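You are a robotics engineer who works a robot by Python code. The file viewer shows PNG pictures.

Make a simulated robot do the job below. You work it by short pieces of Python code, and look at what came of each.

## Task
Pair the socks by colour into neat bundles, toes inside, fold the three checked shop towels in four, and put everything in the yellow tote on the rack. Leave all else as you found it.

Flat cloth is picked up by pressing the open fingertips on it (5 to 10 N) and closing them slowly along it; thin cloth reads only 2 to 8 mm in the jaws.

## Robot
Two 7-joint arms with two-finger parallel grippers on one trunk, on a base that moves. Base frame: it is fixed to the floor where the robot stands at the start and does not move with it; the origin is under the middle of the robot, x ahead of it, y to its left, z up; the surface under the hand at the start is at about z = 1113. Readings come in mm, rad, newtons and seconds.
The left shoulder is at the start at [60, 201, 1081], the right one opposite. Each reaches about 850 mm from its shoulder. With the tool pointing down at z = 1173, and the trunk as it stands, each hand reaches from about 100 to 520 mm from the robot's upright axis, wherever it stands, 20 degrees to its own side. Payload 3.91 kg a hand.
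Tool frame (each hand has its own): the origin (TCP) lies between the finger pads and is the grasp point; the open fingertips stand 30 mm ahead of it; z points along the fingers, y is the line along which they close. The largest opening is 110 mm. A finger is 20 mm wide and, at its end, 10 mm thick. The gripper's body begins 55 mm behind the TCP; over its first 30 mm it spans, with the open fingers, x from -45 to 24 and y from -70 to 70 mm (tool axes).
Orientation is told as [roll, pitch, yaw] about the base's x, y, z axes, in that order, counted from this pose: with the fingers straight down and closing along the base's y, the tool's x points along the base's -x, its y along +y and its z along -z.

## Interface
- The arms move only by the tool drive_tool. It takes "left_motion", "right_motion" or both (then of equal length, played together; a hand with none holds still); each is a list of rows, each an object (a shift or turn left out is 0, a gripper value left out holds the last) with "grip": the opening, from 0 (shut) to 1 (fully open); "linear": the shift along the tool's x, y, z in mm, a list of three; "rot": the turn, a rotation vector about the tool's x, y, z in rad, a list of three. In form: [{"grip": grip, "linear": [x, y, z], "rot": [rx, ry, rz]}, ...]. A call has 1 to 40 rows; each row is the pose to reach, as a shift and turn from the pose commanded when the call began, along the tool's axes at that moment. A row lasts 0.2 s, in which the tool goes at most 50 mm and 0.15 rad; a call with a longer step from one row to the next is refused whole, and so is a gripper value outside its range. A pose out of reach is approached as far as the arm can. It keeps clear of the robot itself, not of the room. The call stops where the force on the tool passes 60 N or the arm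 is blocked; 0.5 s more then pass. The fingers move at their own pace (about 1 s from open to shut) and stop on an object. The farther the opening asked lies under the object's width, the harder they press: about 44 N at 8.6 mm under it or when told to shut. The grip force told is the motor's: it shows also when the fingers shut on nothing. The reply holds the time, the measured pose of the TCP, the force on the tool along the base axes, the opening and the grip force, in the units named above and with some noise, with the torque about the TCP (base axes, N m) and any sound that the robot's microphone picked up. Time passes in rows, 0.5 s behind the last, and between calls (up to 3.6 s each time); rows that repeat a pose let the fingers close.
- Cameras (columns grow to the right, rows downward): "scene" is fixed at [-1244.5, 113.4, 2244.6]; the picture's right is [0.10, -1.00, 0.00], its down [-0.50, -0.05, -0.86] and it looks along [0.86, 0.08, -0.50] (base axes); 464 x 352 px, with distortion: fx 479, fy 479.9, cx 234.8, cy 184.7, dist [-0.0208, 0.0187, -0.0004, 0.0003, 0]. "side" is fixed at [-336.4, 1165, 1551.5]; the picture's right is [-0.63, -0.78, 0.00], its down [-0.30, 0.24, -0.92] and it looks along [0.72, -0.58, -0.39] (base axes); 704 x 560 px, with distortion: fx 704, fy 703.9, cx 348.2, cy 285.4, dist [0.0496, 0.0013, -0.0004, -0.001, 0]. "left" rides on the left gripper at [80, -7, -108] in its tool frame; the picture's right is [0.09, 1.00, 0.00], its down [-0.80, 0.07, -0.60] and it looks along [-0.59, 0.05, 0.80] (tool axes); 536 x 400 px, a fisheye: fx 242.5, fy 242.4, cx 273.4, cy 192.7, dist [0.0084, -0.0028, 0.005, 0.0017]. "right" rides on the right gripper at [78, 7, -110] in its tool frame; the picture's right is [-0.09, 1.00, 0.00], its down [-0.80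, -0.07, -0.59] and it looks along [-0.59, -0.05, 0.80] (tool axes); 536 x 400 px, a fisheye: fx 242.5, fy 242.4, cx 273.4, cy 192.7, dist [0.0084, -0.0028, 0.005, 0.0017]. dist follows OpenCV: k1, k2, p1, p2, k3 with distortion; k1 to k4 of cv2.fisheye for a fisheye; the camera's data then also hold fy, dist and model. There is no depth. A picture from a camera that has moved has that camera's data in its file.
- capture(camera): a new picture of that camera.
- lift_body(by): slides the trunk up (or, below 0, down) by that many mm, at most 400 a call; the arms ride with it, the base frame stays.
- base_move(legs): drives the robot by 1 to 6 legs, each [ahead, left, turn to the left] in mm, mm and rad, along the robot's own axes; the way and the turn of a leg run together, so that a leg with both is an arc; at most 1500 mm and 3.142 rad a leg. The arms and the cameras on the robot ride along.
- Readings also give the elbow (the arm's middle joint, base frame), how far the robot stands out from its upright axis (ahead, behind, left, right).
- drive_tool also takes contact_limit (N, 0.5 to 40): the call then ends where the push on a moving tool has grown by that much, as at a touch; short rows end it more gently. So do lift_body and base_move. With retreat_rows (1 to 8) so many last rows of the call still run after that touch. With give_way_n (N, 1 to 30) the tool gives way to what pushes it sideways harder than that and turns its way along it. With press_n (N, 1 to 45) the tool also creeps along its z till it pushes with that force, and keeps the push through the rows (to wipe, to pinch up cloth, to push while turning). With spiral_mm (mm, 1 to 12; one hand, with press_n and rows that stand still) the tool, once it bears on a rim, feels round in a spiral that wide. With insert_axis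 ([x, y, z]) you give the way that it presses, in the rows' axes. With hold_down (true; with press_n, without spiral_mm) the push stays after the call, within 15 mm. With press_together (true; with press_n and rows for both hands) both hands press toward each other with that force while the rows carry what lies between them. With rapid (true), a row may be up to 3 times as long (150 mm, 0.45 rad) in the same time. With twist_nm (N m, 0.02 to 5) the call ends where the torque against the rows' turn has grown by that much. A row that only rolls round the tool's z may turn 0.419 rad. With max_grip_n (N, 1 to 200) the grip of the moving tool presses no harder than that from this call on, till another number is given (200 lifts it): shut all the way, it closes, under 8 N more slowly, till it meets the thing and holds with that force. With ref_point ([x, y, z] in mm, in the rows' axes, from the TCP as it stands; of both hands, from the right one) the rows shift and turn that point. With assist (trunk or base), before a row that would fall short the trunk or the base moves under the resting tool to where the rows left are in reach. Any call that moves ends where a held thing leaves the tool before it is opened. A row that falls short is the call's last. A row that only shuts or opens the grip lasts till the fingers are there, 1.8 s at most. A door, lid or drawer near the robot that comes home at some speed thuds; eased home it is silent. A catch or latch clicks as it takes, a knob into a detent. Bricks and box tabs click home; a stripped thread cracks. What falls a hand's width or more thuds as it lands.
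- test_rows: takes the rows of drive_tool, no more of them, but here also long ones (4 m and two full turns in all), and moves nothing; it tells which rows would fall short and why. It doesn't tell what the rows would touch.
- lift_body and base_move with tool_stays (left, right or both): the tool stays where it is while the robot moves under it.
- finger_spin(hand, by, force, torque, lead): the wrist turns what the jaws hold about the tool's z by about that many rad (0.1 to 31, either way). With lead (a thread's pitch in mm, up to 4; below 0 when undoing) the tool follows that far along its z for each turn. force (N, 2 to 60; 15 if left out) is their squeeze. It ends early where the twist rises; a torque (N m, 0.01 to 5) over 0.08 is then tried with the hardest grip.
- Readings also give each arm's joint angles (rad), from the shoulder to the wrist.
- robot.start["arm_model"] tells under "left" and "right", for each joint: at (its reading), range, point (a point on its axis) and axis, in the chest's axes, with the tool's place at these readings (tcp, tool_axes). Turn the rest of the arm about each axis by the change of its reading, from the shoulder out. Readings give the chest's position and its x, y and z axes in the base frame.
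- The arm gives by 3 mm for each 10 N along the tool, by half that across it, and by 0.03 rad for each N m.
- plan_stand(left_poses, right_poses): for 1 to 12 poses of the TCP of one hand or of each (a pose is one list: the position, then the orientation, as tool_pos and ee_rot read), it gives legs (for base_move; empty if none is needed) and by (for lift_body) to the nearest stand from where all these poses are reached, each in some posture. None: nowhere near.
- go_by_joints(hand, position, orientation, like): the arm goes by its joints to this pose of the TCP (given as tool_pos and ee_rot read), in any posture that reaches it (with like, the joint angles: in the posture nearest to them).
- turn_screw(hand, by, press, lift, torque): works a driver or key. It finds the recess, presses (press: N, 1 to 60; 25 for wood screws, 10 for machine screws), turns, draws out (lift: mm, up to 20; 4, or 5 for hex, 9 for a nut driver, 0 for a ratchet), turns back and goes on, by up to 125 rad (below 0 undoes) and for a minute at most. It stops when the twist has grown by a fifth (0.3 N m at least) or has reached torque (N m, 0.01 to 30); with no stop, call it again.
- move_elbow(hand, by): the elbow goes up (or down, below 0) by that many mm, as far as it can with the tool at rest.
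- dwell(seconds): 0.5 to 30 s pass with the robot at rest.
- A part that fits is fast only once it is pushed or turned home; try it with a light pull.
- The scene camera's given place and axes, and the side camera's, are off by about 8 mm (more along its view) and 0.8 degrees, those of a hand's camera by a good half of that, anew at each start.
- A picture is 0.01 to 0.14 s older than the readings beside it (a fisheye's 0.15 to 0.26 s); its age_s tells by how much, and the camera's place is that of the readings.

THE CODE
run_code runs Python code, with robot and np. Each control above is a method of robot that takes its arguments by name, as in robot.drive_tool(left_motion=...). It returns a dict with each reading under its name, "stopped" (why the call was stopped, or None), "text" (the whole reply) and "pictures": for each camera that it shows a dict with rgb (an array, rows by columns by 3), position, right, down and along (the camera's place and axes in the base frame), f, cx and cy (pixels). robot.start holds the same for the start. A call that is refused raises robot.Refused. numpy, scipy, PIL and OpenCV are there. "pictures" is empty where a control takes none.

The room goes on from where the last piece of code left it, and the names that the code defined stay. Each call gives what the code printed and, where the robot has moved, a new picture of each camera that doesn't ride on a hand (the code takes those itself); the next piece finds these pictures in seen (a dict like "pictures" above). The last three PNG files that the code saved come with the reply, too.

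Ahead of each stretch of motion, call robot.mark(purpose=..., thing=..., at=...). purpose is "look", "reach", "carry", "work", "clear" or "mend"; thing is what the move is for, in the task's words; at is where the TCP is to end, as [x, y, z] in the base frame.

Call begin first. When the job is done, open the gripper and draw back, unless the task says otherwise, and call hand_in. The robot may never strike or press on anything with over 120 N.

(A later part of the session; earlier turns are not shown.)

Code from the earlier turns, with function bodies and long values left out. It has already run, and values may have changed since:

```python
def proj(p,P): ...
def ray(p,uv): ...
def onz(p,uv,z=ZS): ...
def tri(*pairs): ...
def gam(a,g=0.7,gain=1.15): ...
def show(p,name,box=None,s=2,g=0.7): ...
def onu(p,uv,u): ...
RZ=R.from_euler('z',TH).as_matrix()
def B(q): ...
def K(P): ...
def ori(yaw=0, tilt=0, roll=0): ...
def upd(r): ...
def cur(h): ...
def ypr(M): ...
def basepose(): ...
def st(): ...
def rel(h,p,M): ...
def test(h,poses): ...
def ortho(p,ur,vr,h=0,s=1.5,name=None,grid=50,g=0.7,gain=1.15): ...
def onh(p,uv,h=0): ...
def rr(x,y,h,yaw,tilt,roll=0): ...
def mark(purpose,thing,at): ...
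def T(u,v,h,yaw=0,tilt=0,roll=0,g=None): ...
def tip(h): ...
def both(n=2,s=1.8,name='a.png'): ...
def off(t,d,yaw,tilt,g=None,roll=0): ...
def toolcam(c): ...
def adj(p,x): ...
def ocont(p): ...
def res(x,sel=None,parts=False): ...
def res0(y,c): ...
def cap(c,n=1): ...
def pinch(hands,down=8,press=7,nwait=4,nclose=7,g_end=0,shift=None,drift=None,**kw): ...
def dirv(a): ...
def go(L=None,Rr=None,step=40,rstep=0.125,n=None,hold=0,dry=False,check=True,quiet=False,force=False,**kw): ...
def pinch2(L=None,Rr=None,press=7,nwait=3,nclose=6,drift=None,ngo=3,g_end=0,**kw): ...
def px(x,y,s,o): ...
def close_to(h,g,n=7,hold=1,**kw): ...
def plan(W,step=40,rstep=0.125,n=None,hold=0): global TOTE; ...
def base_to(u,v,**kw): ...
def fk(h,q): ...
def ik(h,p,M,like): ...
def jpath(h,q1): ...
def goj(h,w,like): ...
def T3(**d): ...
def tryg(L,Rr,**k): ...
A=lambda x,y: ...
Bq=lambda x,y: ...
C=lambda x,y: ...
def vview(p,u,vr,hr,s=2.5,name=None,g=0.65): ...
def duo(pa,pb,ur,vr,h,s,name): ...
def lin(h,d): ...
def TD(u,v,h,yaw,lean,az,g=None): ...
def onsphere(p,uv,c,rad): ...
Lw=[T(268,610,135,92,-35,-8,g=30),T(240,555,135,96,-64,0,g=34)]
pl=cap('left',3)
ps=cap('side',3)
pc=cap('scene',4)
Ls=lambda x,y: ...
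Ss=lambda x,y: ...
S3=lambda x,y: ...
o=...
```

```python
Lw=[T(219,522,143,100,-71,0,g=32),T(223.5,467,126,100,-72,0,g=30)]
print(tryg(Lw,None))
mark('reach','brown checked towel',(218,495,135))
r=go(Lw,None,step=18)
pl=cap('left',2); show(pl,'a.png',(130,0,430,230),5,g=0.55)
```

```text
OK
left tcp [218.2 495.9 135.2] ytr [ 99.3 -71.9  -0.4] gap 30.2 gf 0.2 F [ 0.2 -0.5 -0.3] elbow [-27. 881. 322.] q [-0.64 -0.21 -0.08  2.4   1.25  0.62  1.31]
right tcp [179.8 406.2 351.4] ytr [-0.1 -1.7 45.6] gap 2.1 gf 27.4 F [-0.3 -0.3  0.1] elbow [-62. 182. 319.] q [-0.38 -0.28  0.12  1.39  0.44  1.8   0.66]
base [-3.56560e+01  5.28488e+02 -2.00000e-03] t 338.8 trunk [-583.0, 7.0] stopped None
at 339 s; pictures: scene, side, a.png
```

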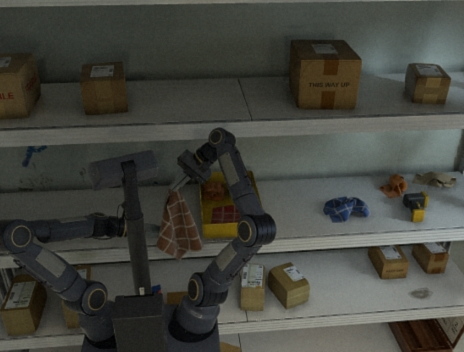

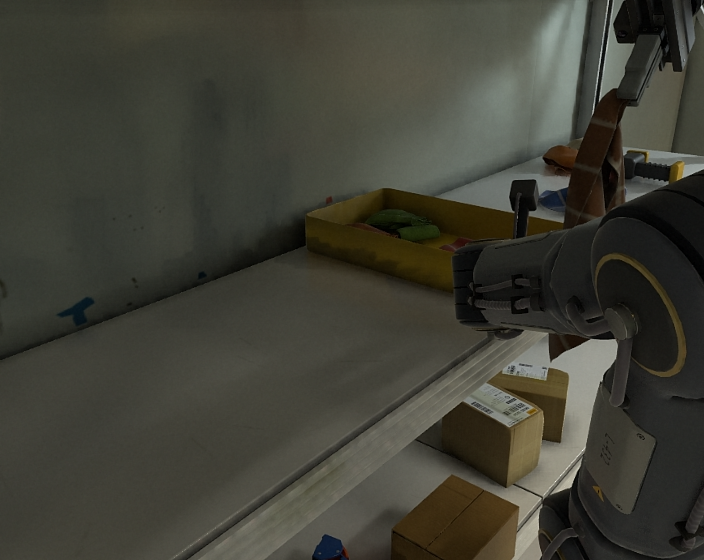

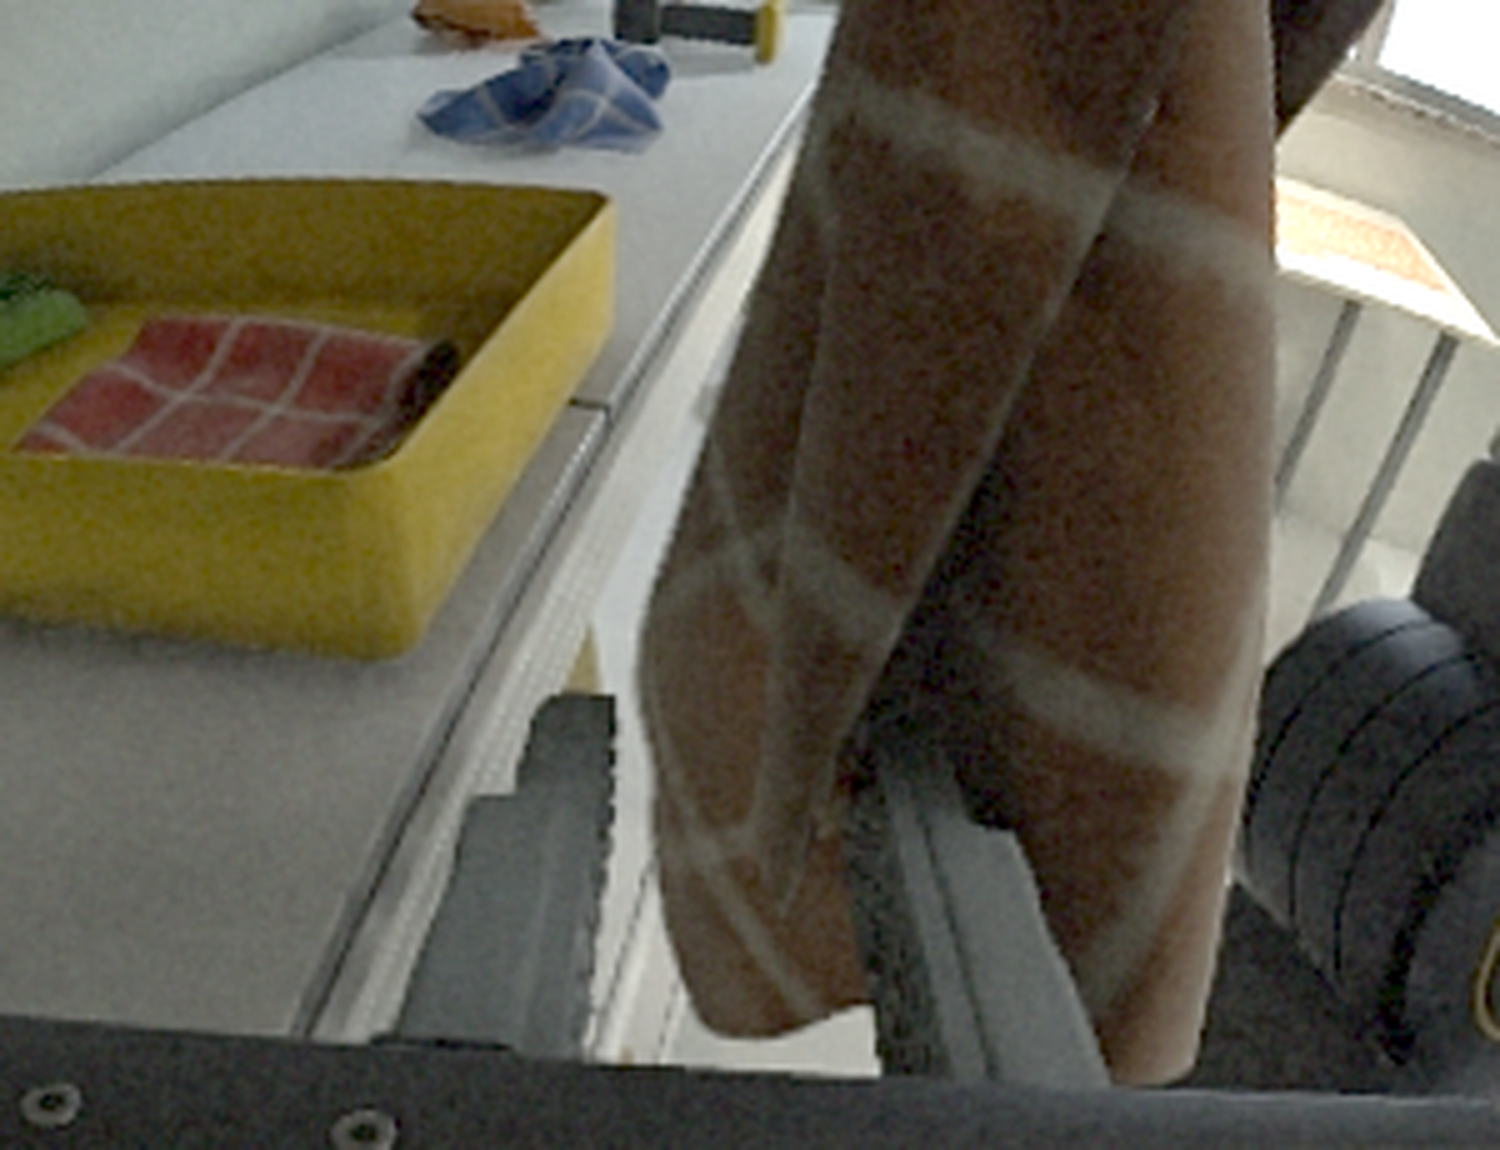

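```python
tp=tip('right'); c,ok=onsphere(pl,Ls(782,915),tp,224.8); print(c,ok)
p,M=cur('left')
for x in c: print(np.round(M.T@(x-p),1))
d=RZ.T@ray(pl,Ls(782,915))[0]; o=K(pl['position'])
for hh in(116,119,122,125): X=o+d*(hh-o[2])/d[2]; print(hh,np.round(X),np.round(M.T@(X-p),1),round(np.linalg.norm(X-tp),1))
```

```text
[array([212., 650., 332.]), array([214., 481., 115.])] True
[ 139.5  -20.1 -206.5]
[-14.9   6.7  19.5]
116 [214. 482. 116.] [-14.1   6.9  18.5] 223.8
119 [214. 484. 119.] [-12.    6.6  15.4] 221.5
122 [214. 486. 122.] [-9.9  6.2 12.3] 219.2
125 [214. 489. 125.] [-7.7  5.8  9.2] 217.0
at 339 s; pictures: none, as the robot has not moved
```

```python
r=go([T(224,461,119,100,-72,0,g=15)],None,n=4,hold=2,quiet=True)
pl=cap('left',2); show(pl,'a.png',(200,90,360,230),9,g=0.5); st()
```

```text
left tcp [219.9 489.  128.1] ytr [ 99.7 -71.9  -0.2] gap 15.1 gf 0.1 F [ 0.  -0.4 -0.1] elbow [-18. 876. 326.] q [-0.66 -0.17 -0.08  2.41  1.32  0.6   1.24]
right tcp [179.8 406.2 351.4] ytr [-0.1 -1.7 45.6] gap 2.1 gf 27.7 F [-0.3 -0.3  0.2] elbow [-62. 182. 319.] q [-0.38 -0.28  0.12  1.39  0.44  1.8   0.66]
base [-3.56560e+01  5.28488e+02 -2.00000e-03] t 340.6 trunk [-583.0, 7.0] stopped None
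at 341 s; pictures: scene, side, a.png
```

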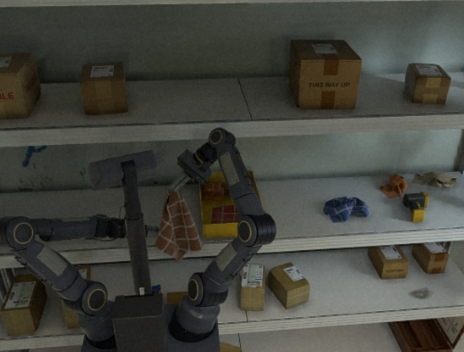

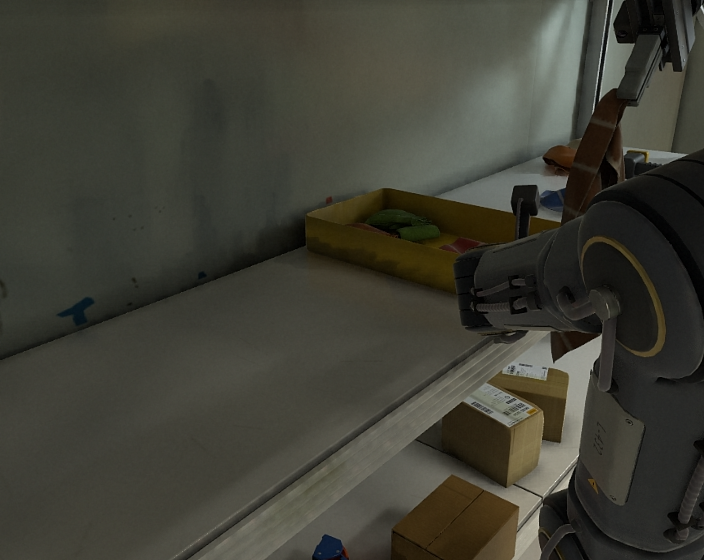

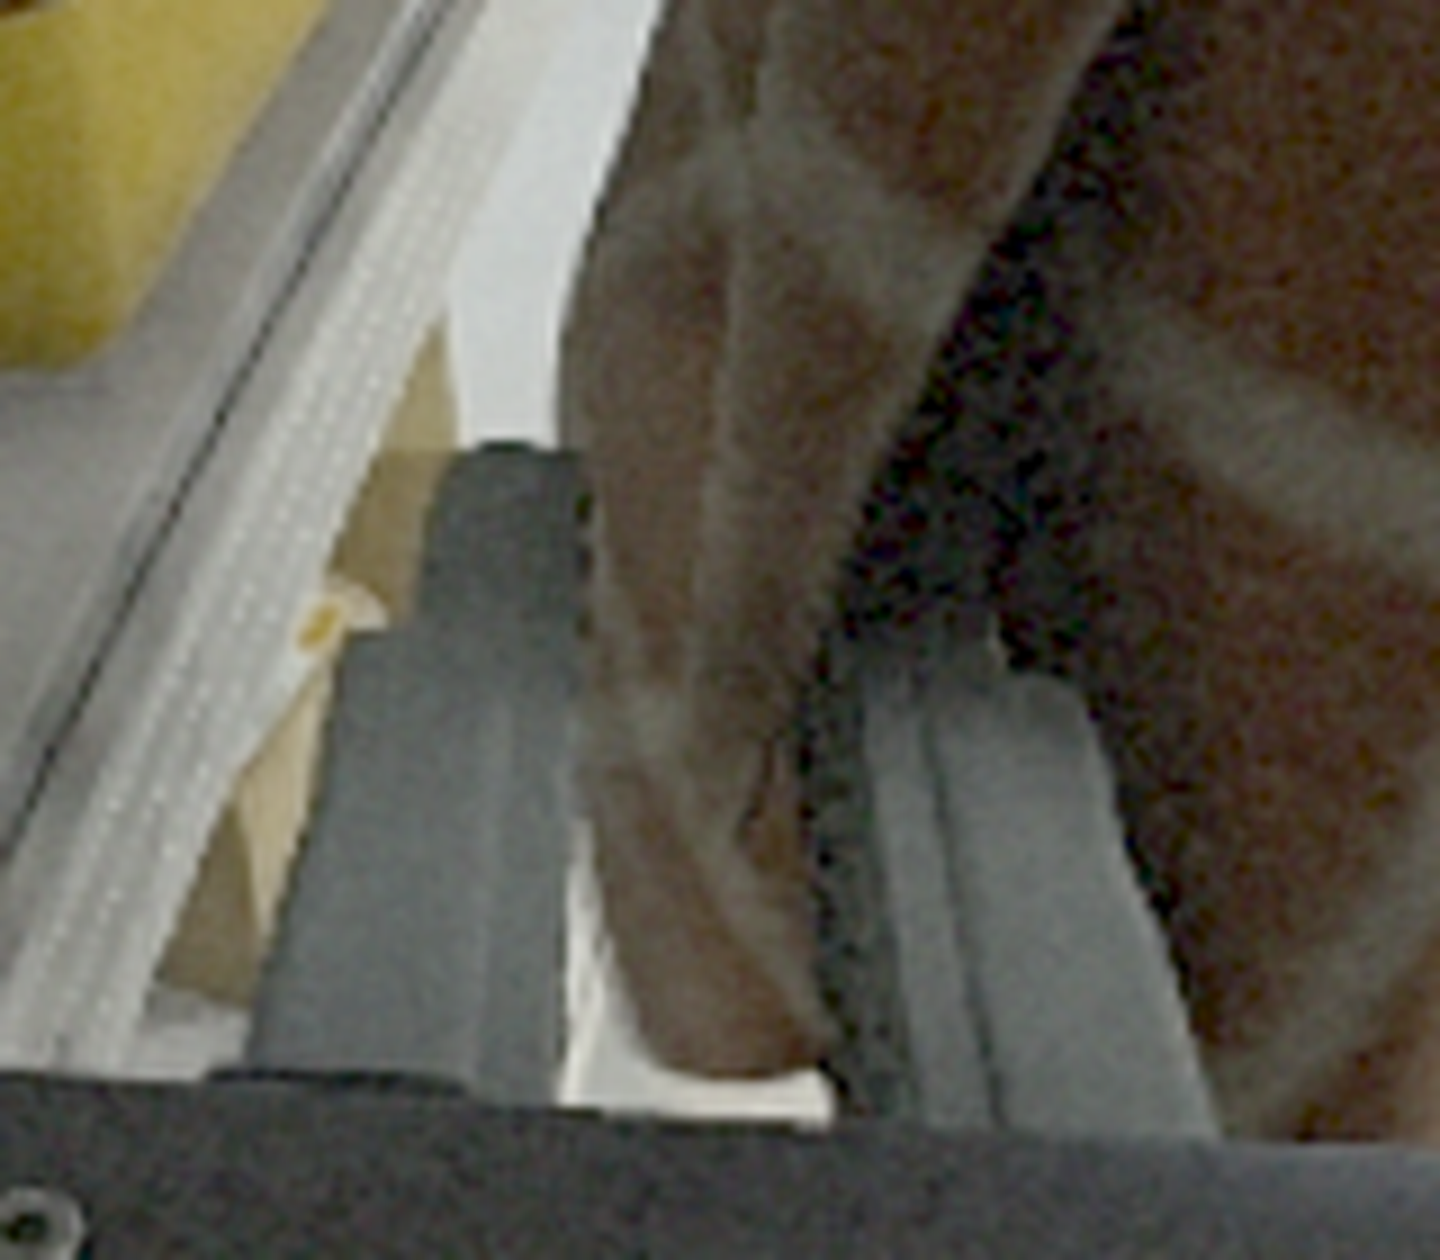

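```python
c,ok=onsphere(pl,px(735,840,9,(200,90)),tp,224.8); p,M=cur('left'); print(c[1],np.round(M.T@(c[1]-p),1))
r=close_to('left',0,n=2,hold=1); st()
pl=cap('left',2); show(pl,'a.png',(200,90,360,230),9,g=0.5)
```

```text
[218. 481. 115.] [-10.1   3.3  11.2]
left tcp [219.7 488.8 128.3] ytr [100.4 -72.2   0.4] gap 1.8 gf 24.7 F [ 0.2 -0.2 -0.1] elbow [-18. 876. 326.] q [-0.66 -0.17 -0.08  2.41  1.34  0.6   1.23]
right tcp [179.8 406.2 351.4] ytr [-0.1 -1.7 45.6] gap 2.1 gf 27.5 F [-0.2 -0.3  0.1] elbow [-62. 182. 319.] q [-0.38 -0.28  0.12  1.39  0.44  1.8   0.66]
base [-3.56560e+01  5.28488e+02 -2.00000e-03] t 343.1 trunk [-583.0, 7.0] stopped None
at 343 s; pictures: scene, side, a.png
```

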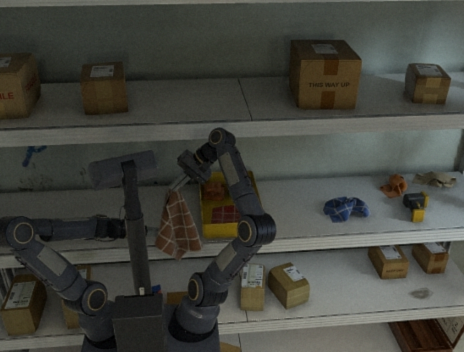

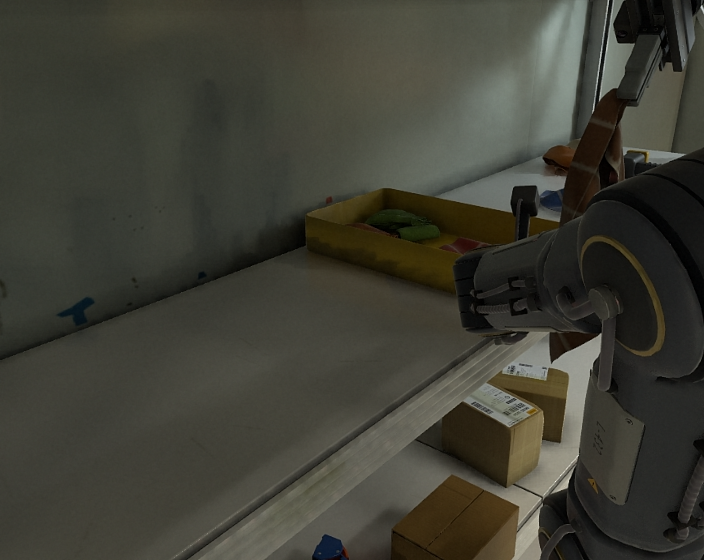

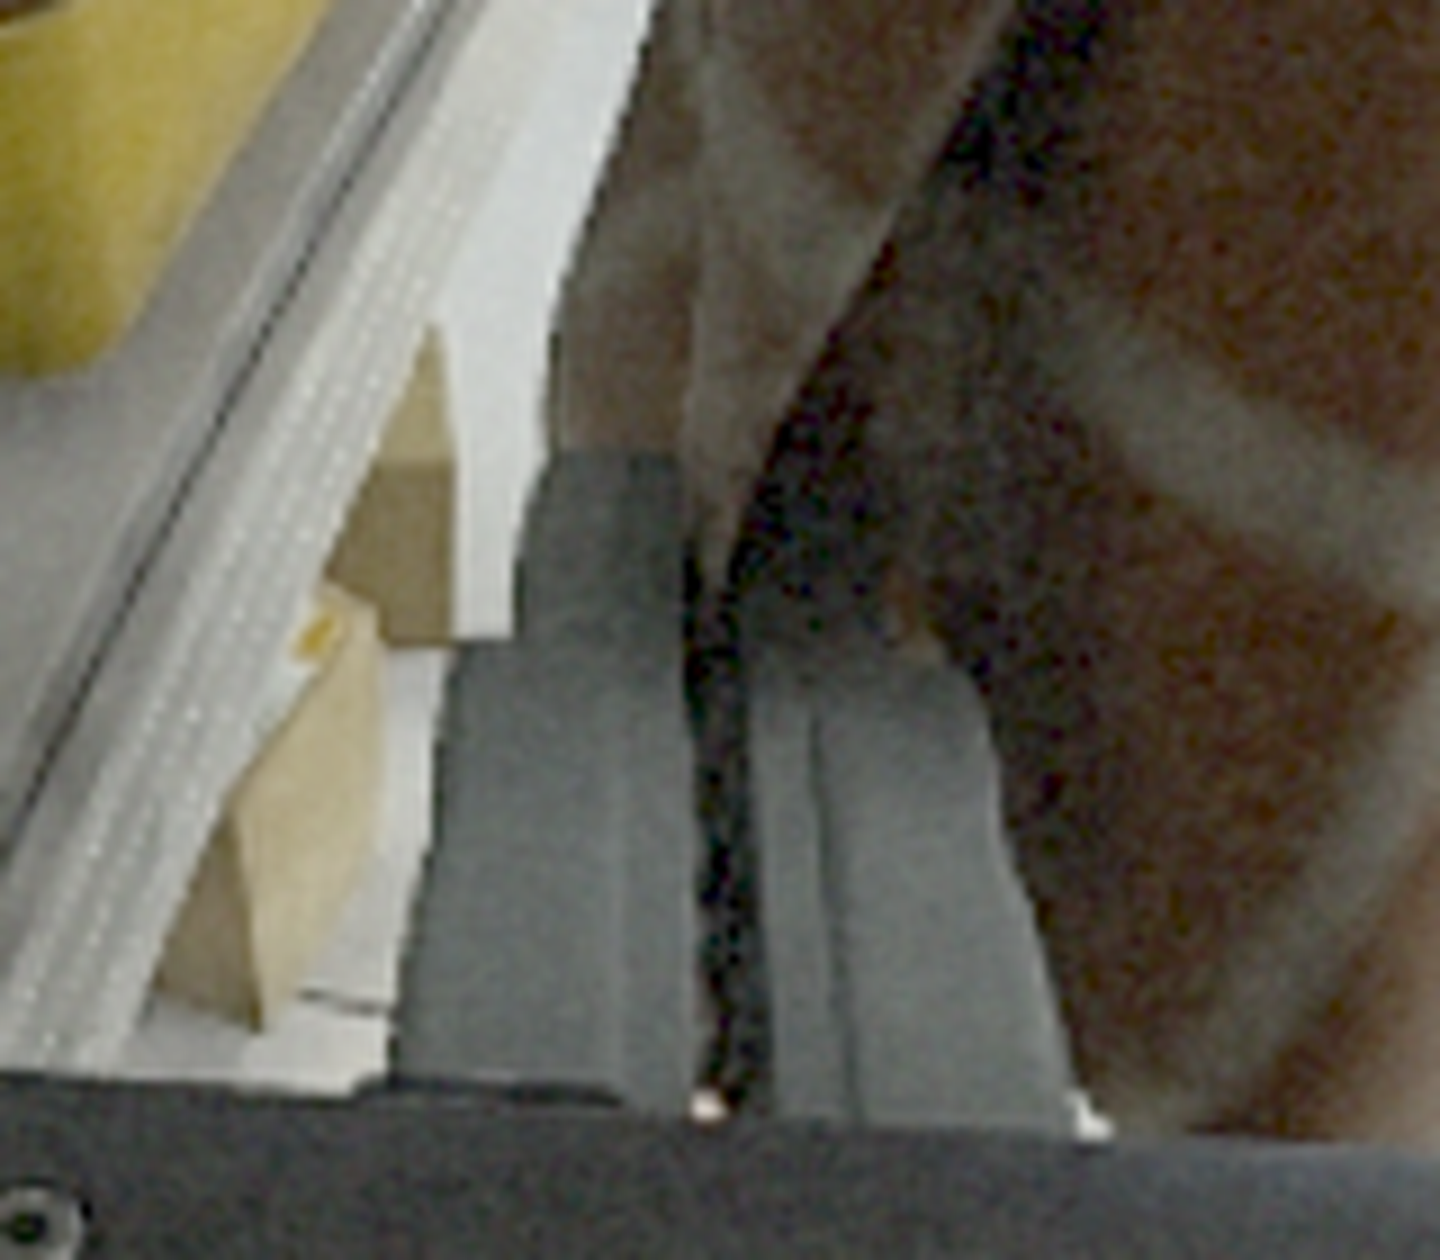

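```python
r0=tip('right'); l0=tip('left'); d0=l0-r0; print(d0,np.linalg.norm(d0))
Lw=[];Rw=[]
for s in (0.25,0.5,0.75,1.0):
    rt=r0+(np.array([212,425,222.])-r0)*s
    a0=np.arctan2(d0[1],-d0[2]); a=a0+(np.radians(85)-a0)*s; L_=210+2*s
    du=d0[0]*(1-s); rr=np.sqrt(L_**2-du**2)
    lt=rt+np.array([du,rr*np.sin(a),-rr*np.cos(a)])
    Lw.append(T(*lt,100-10*s,-72+66*s,0)); Rw.append(T(*rt,0,0,45-37*s)); print(np.round(rt),np.round(lt))
print(tryg(Lw,Rw))
mark('work','brown checked towel',(212,530,240))
r=go(Lw,Rw,step=25)
```

```text
[  45.4325079    33.01360213 -211.2966094 ] 218.6327236319565
[187. 427. 303.] [221. 524. 120.]
[196. 426. 276.] [218. 580. 133.]
[204. 426. 249.] [215. 619. 163.]
[212. 425. 222.] [212. 636. 204.]
OK
left tcp [211.2 640.2 233.3] ytr [90.3 -6.1 -0.3] gap 2.1 gf 24.1 F [-0.1 -0.1 -0.3] elbow [ -8. 861. 335.] q [-0.46 -0.12  0.33  1.59 -0.14  1.83  2.34]
right tcp [212.5 421.2 251.6] ytr [-0.1 -0.   7.9] gap 2.1 gf 28.2 F [-0.3 -0.3  0.3] elbow [ -3. 199. 338.] q [-0.42 -0.09  0.38  1.52 -0.12  1.86  0.78]
base [-3.56560e+01  5.28488e+02 -2.00000e-03] t 346.3 trunk [-583.0, 7.0] stopped None
at 346 s; pictures: scene, side
```

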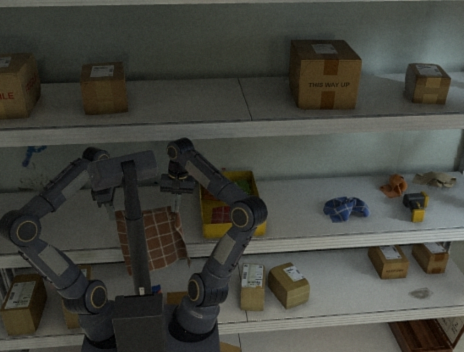

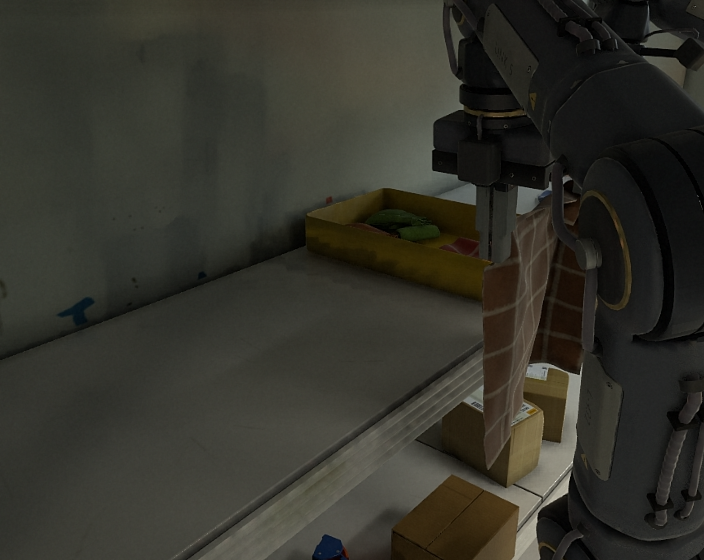

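```python
P=both(2); pc=cap('scene',4); show(pc,'c.png',(80,130,230,310),6)
```

```text
at 348 s; pictures: a.png, c.png
```

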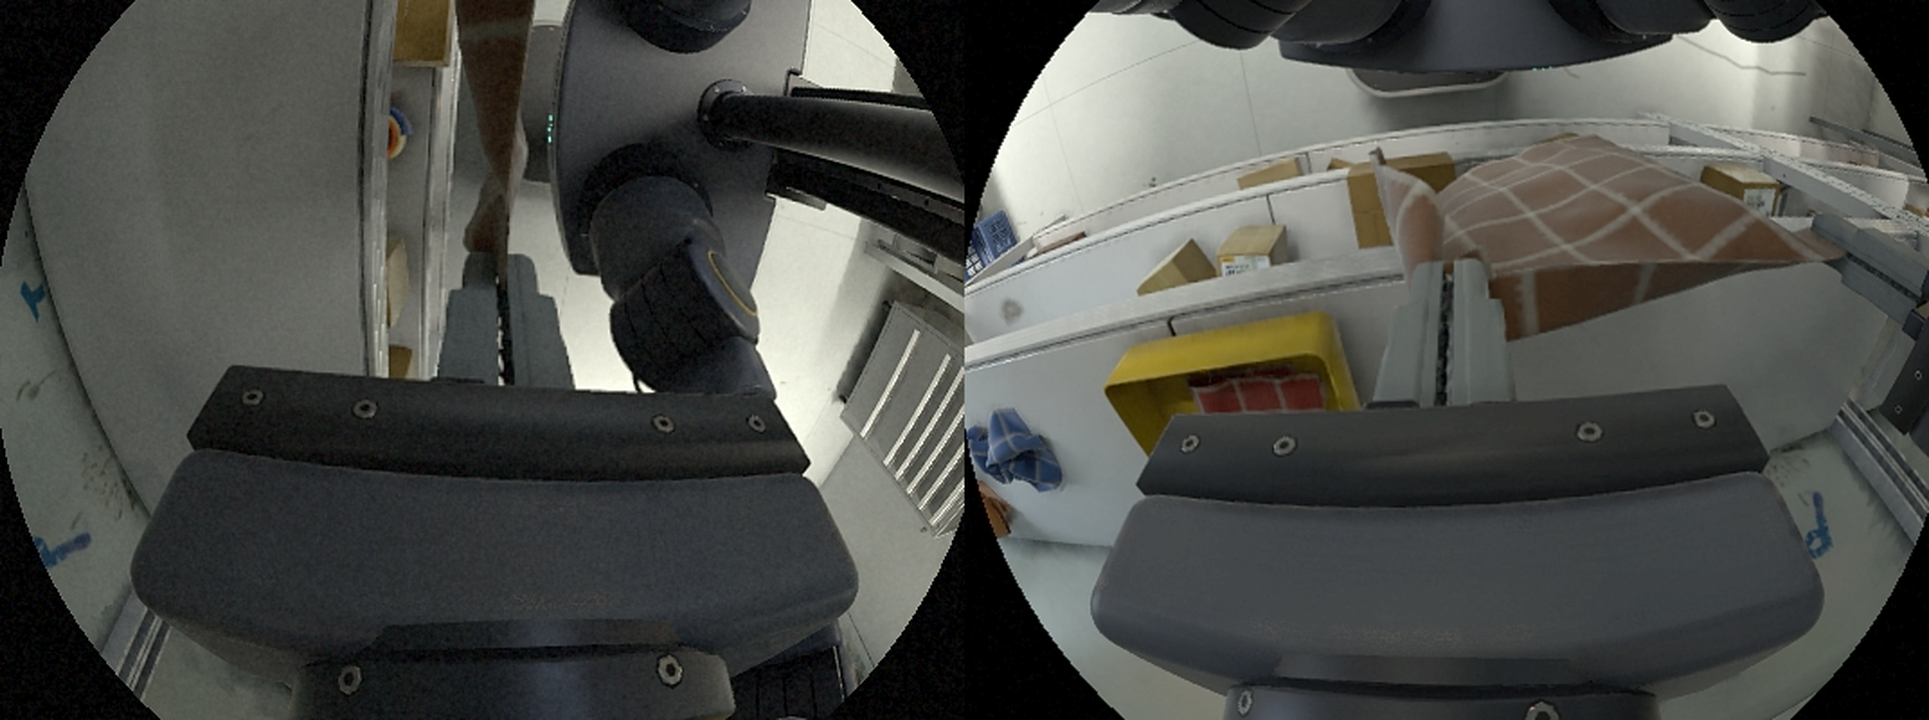

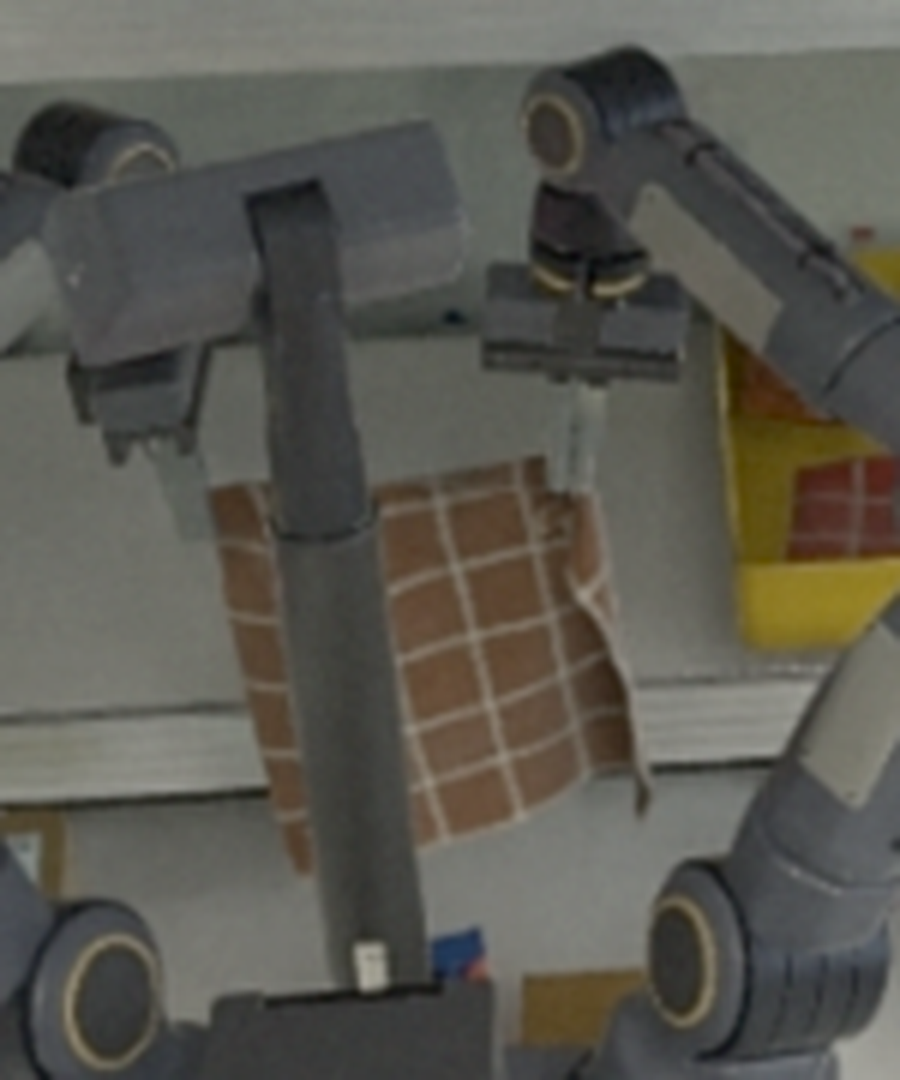

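```python
Lw=[T(228,648,150,90,-3,0),T(262,654,100,90,0,0),T(340,656,80,90,0,0),T(460,656,90,90,0,0),T(545,656,108,90,0,0)]
Rw=[T(226,433,153,18,0,5),T(259,439,102,28,0,0),T(336,441,82,28,0,0),T(455,441,92,20,0,0),T(540,441,110,10,0,0)]
print(tryg(Lw,Rw))
mark('work','brown checked towel',(543,548,140))
r=go(Lw,Rw,step=32)
P=both()
duo(P['left'],P['right'],(280,640),(330,750),1,2,'b.png')
```

```text
OK
left tcp [545.7 654.8 136.4] ytr [89.8  0.1  0.1] gap 2.1 gf 24.9 F [-0.2 -0.4 -0.4] elbow [252. 749. 278.] q [-0.29  0.76  0.11  0.72 -0.41  1.78  1.88]
right tcp [541.  441.  139.6] ytr [10.1 -0.  -0.2] gap 2.3 gf 28.5 F [-0.3 -0.1  0.1] elbow [257. 326. 273.] q [-0.36  0.81  0.15  0.67 -0.44  1.8   0.22]
base [-3.56560e+01  5.28488e+02 -2.00000e-03] t 351.5 trunk [-583.0, 7.0] stopped None
at 352 s; pictures: scene, side, a.png, b.png
```

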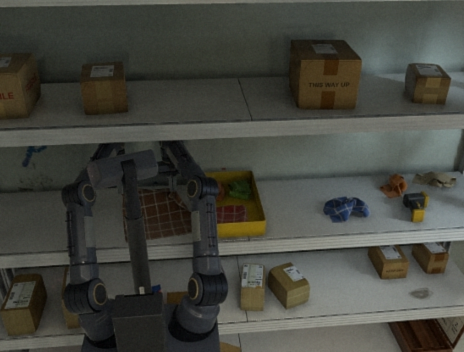

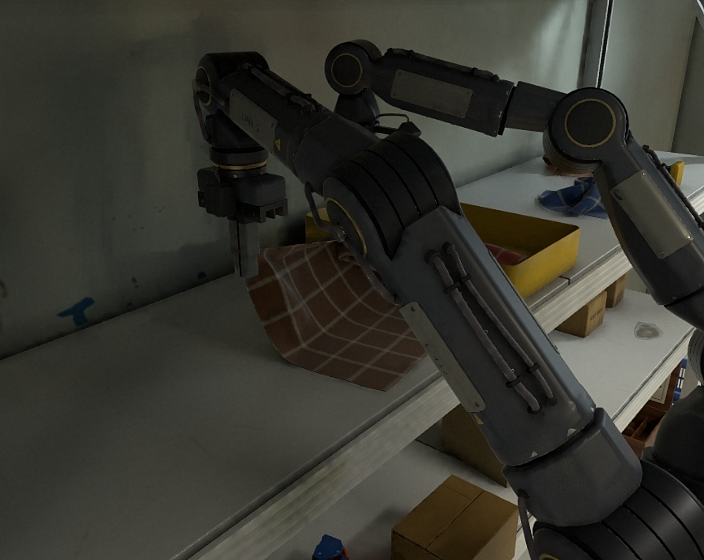

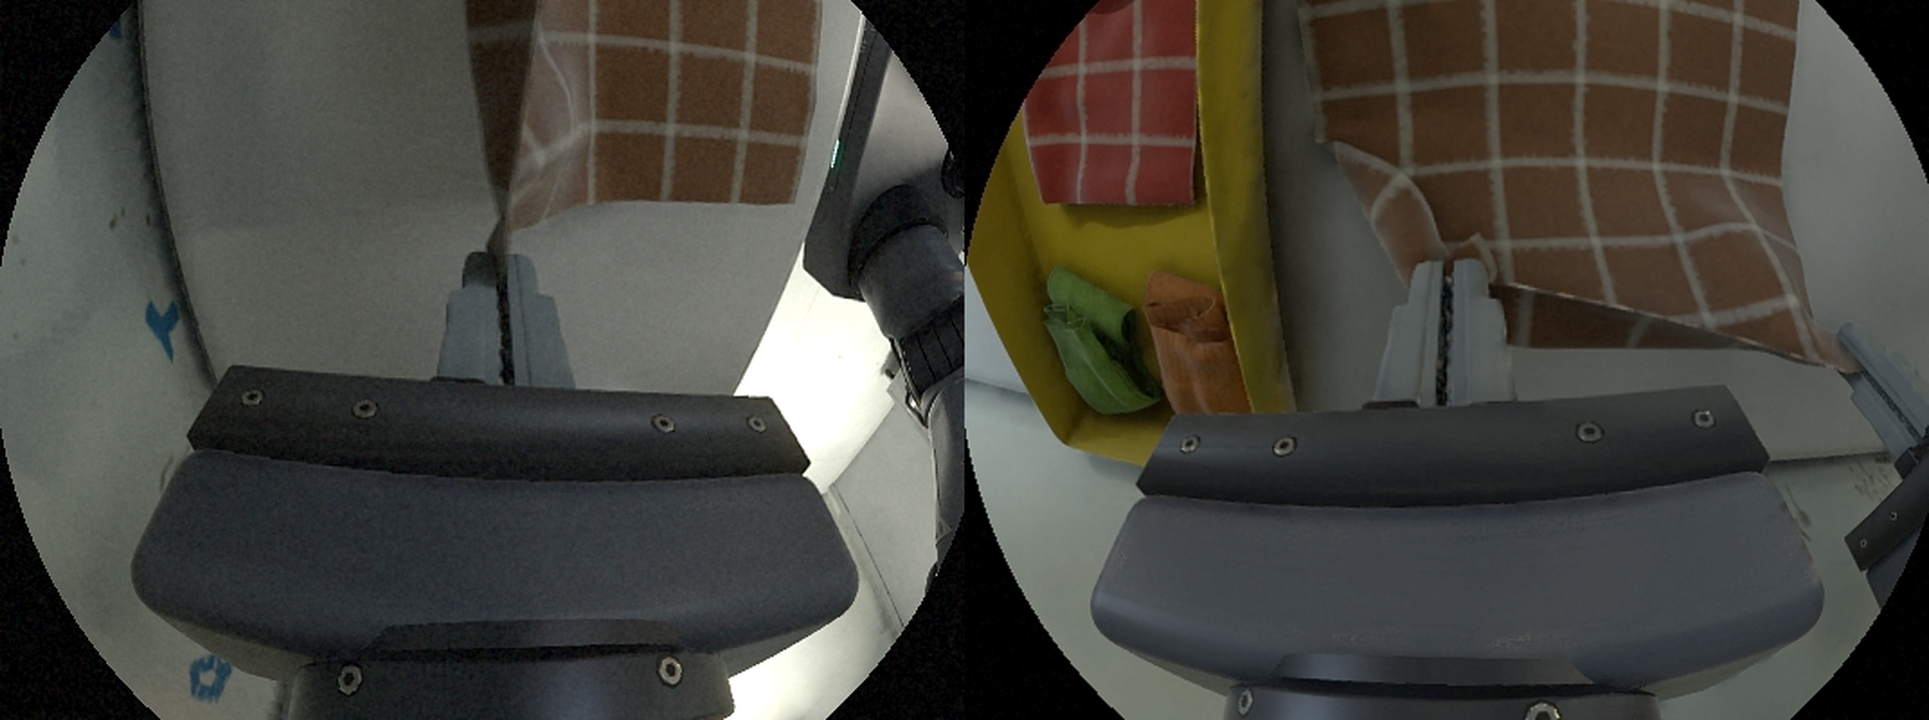

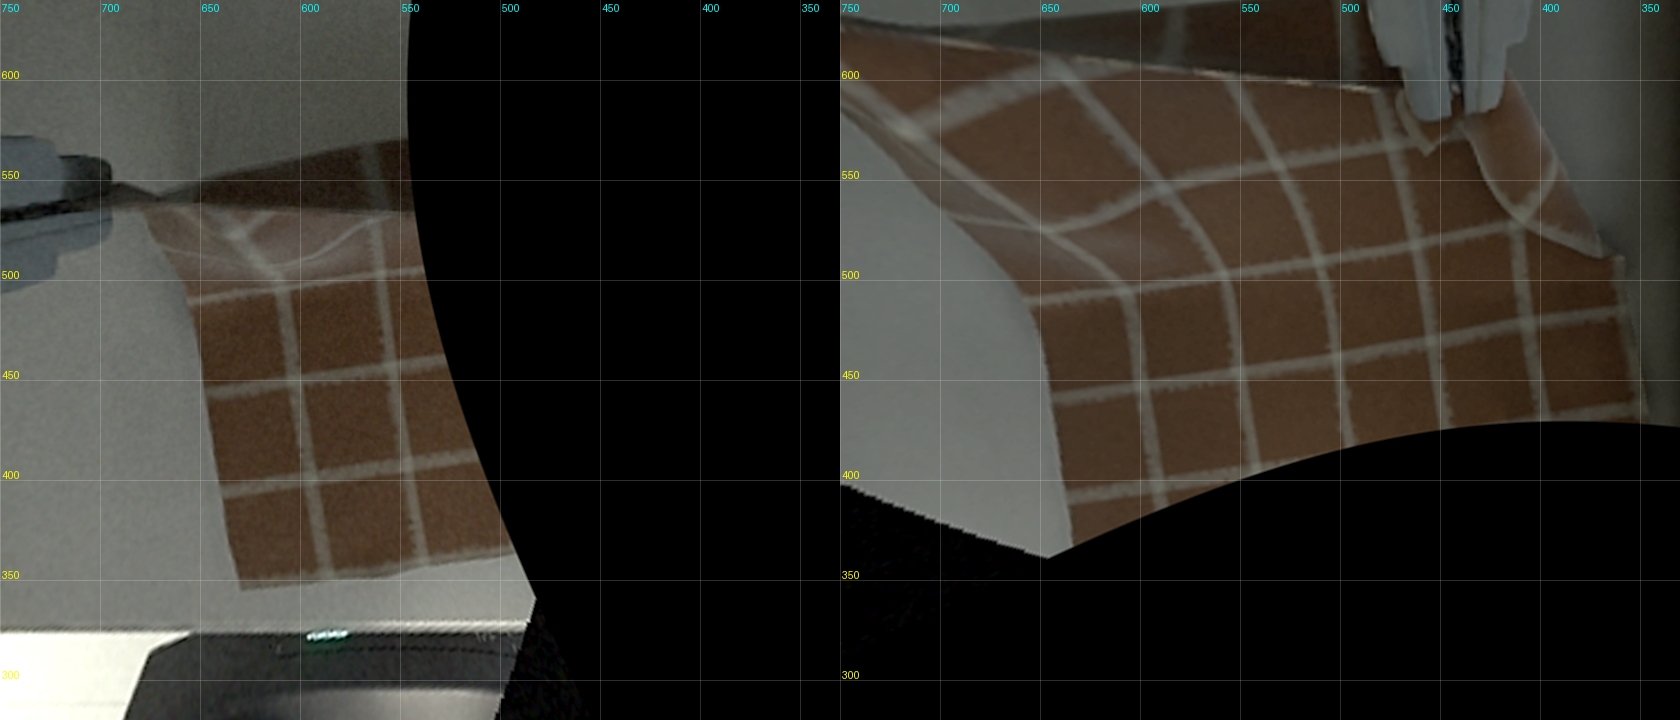

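```python
pr=cap('right',5); show(pr,'a.png',(175,60,375,220),8,g=0.55)
ps=cap('side',4); show(ps,'b.png',(215,200,440,400),6,g=0.55)
pc=cap('scene',5); show(pc,'c.png',(115,160,215,250),11,g=0.6)
```

```text
at 352 s; pictures: a.png, b.png, c.png
```

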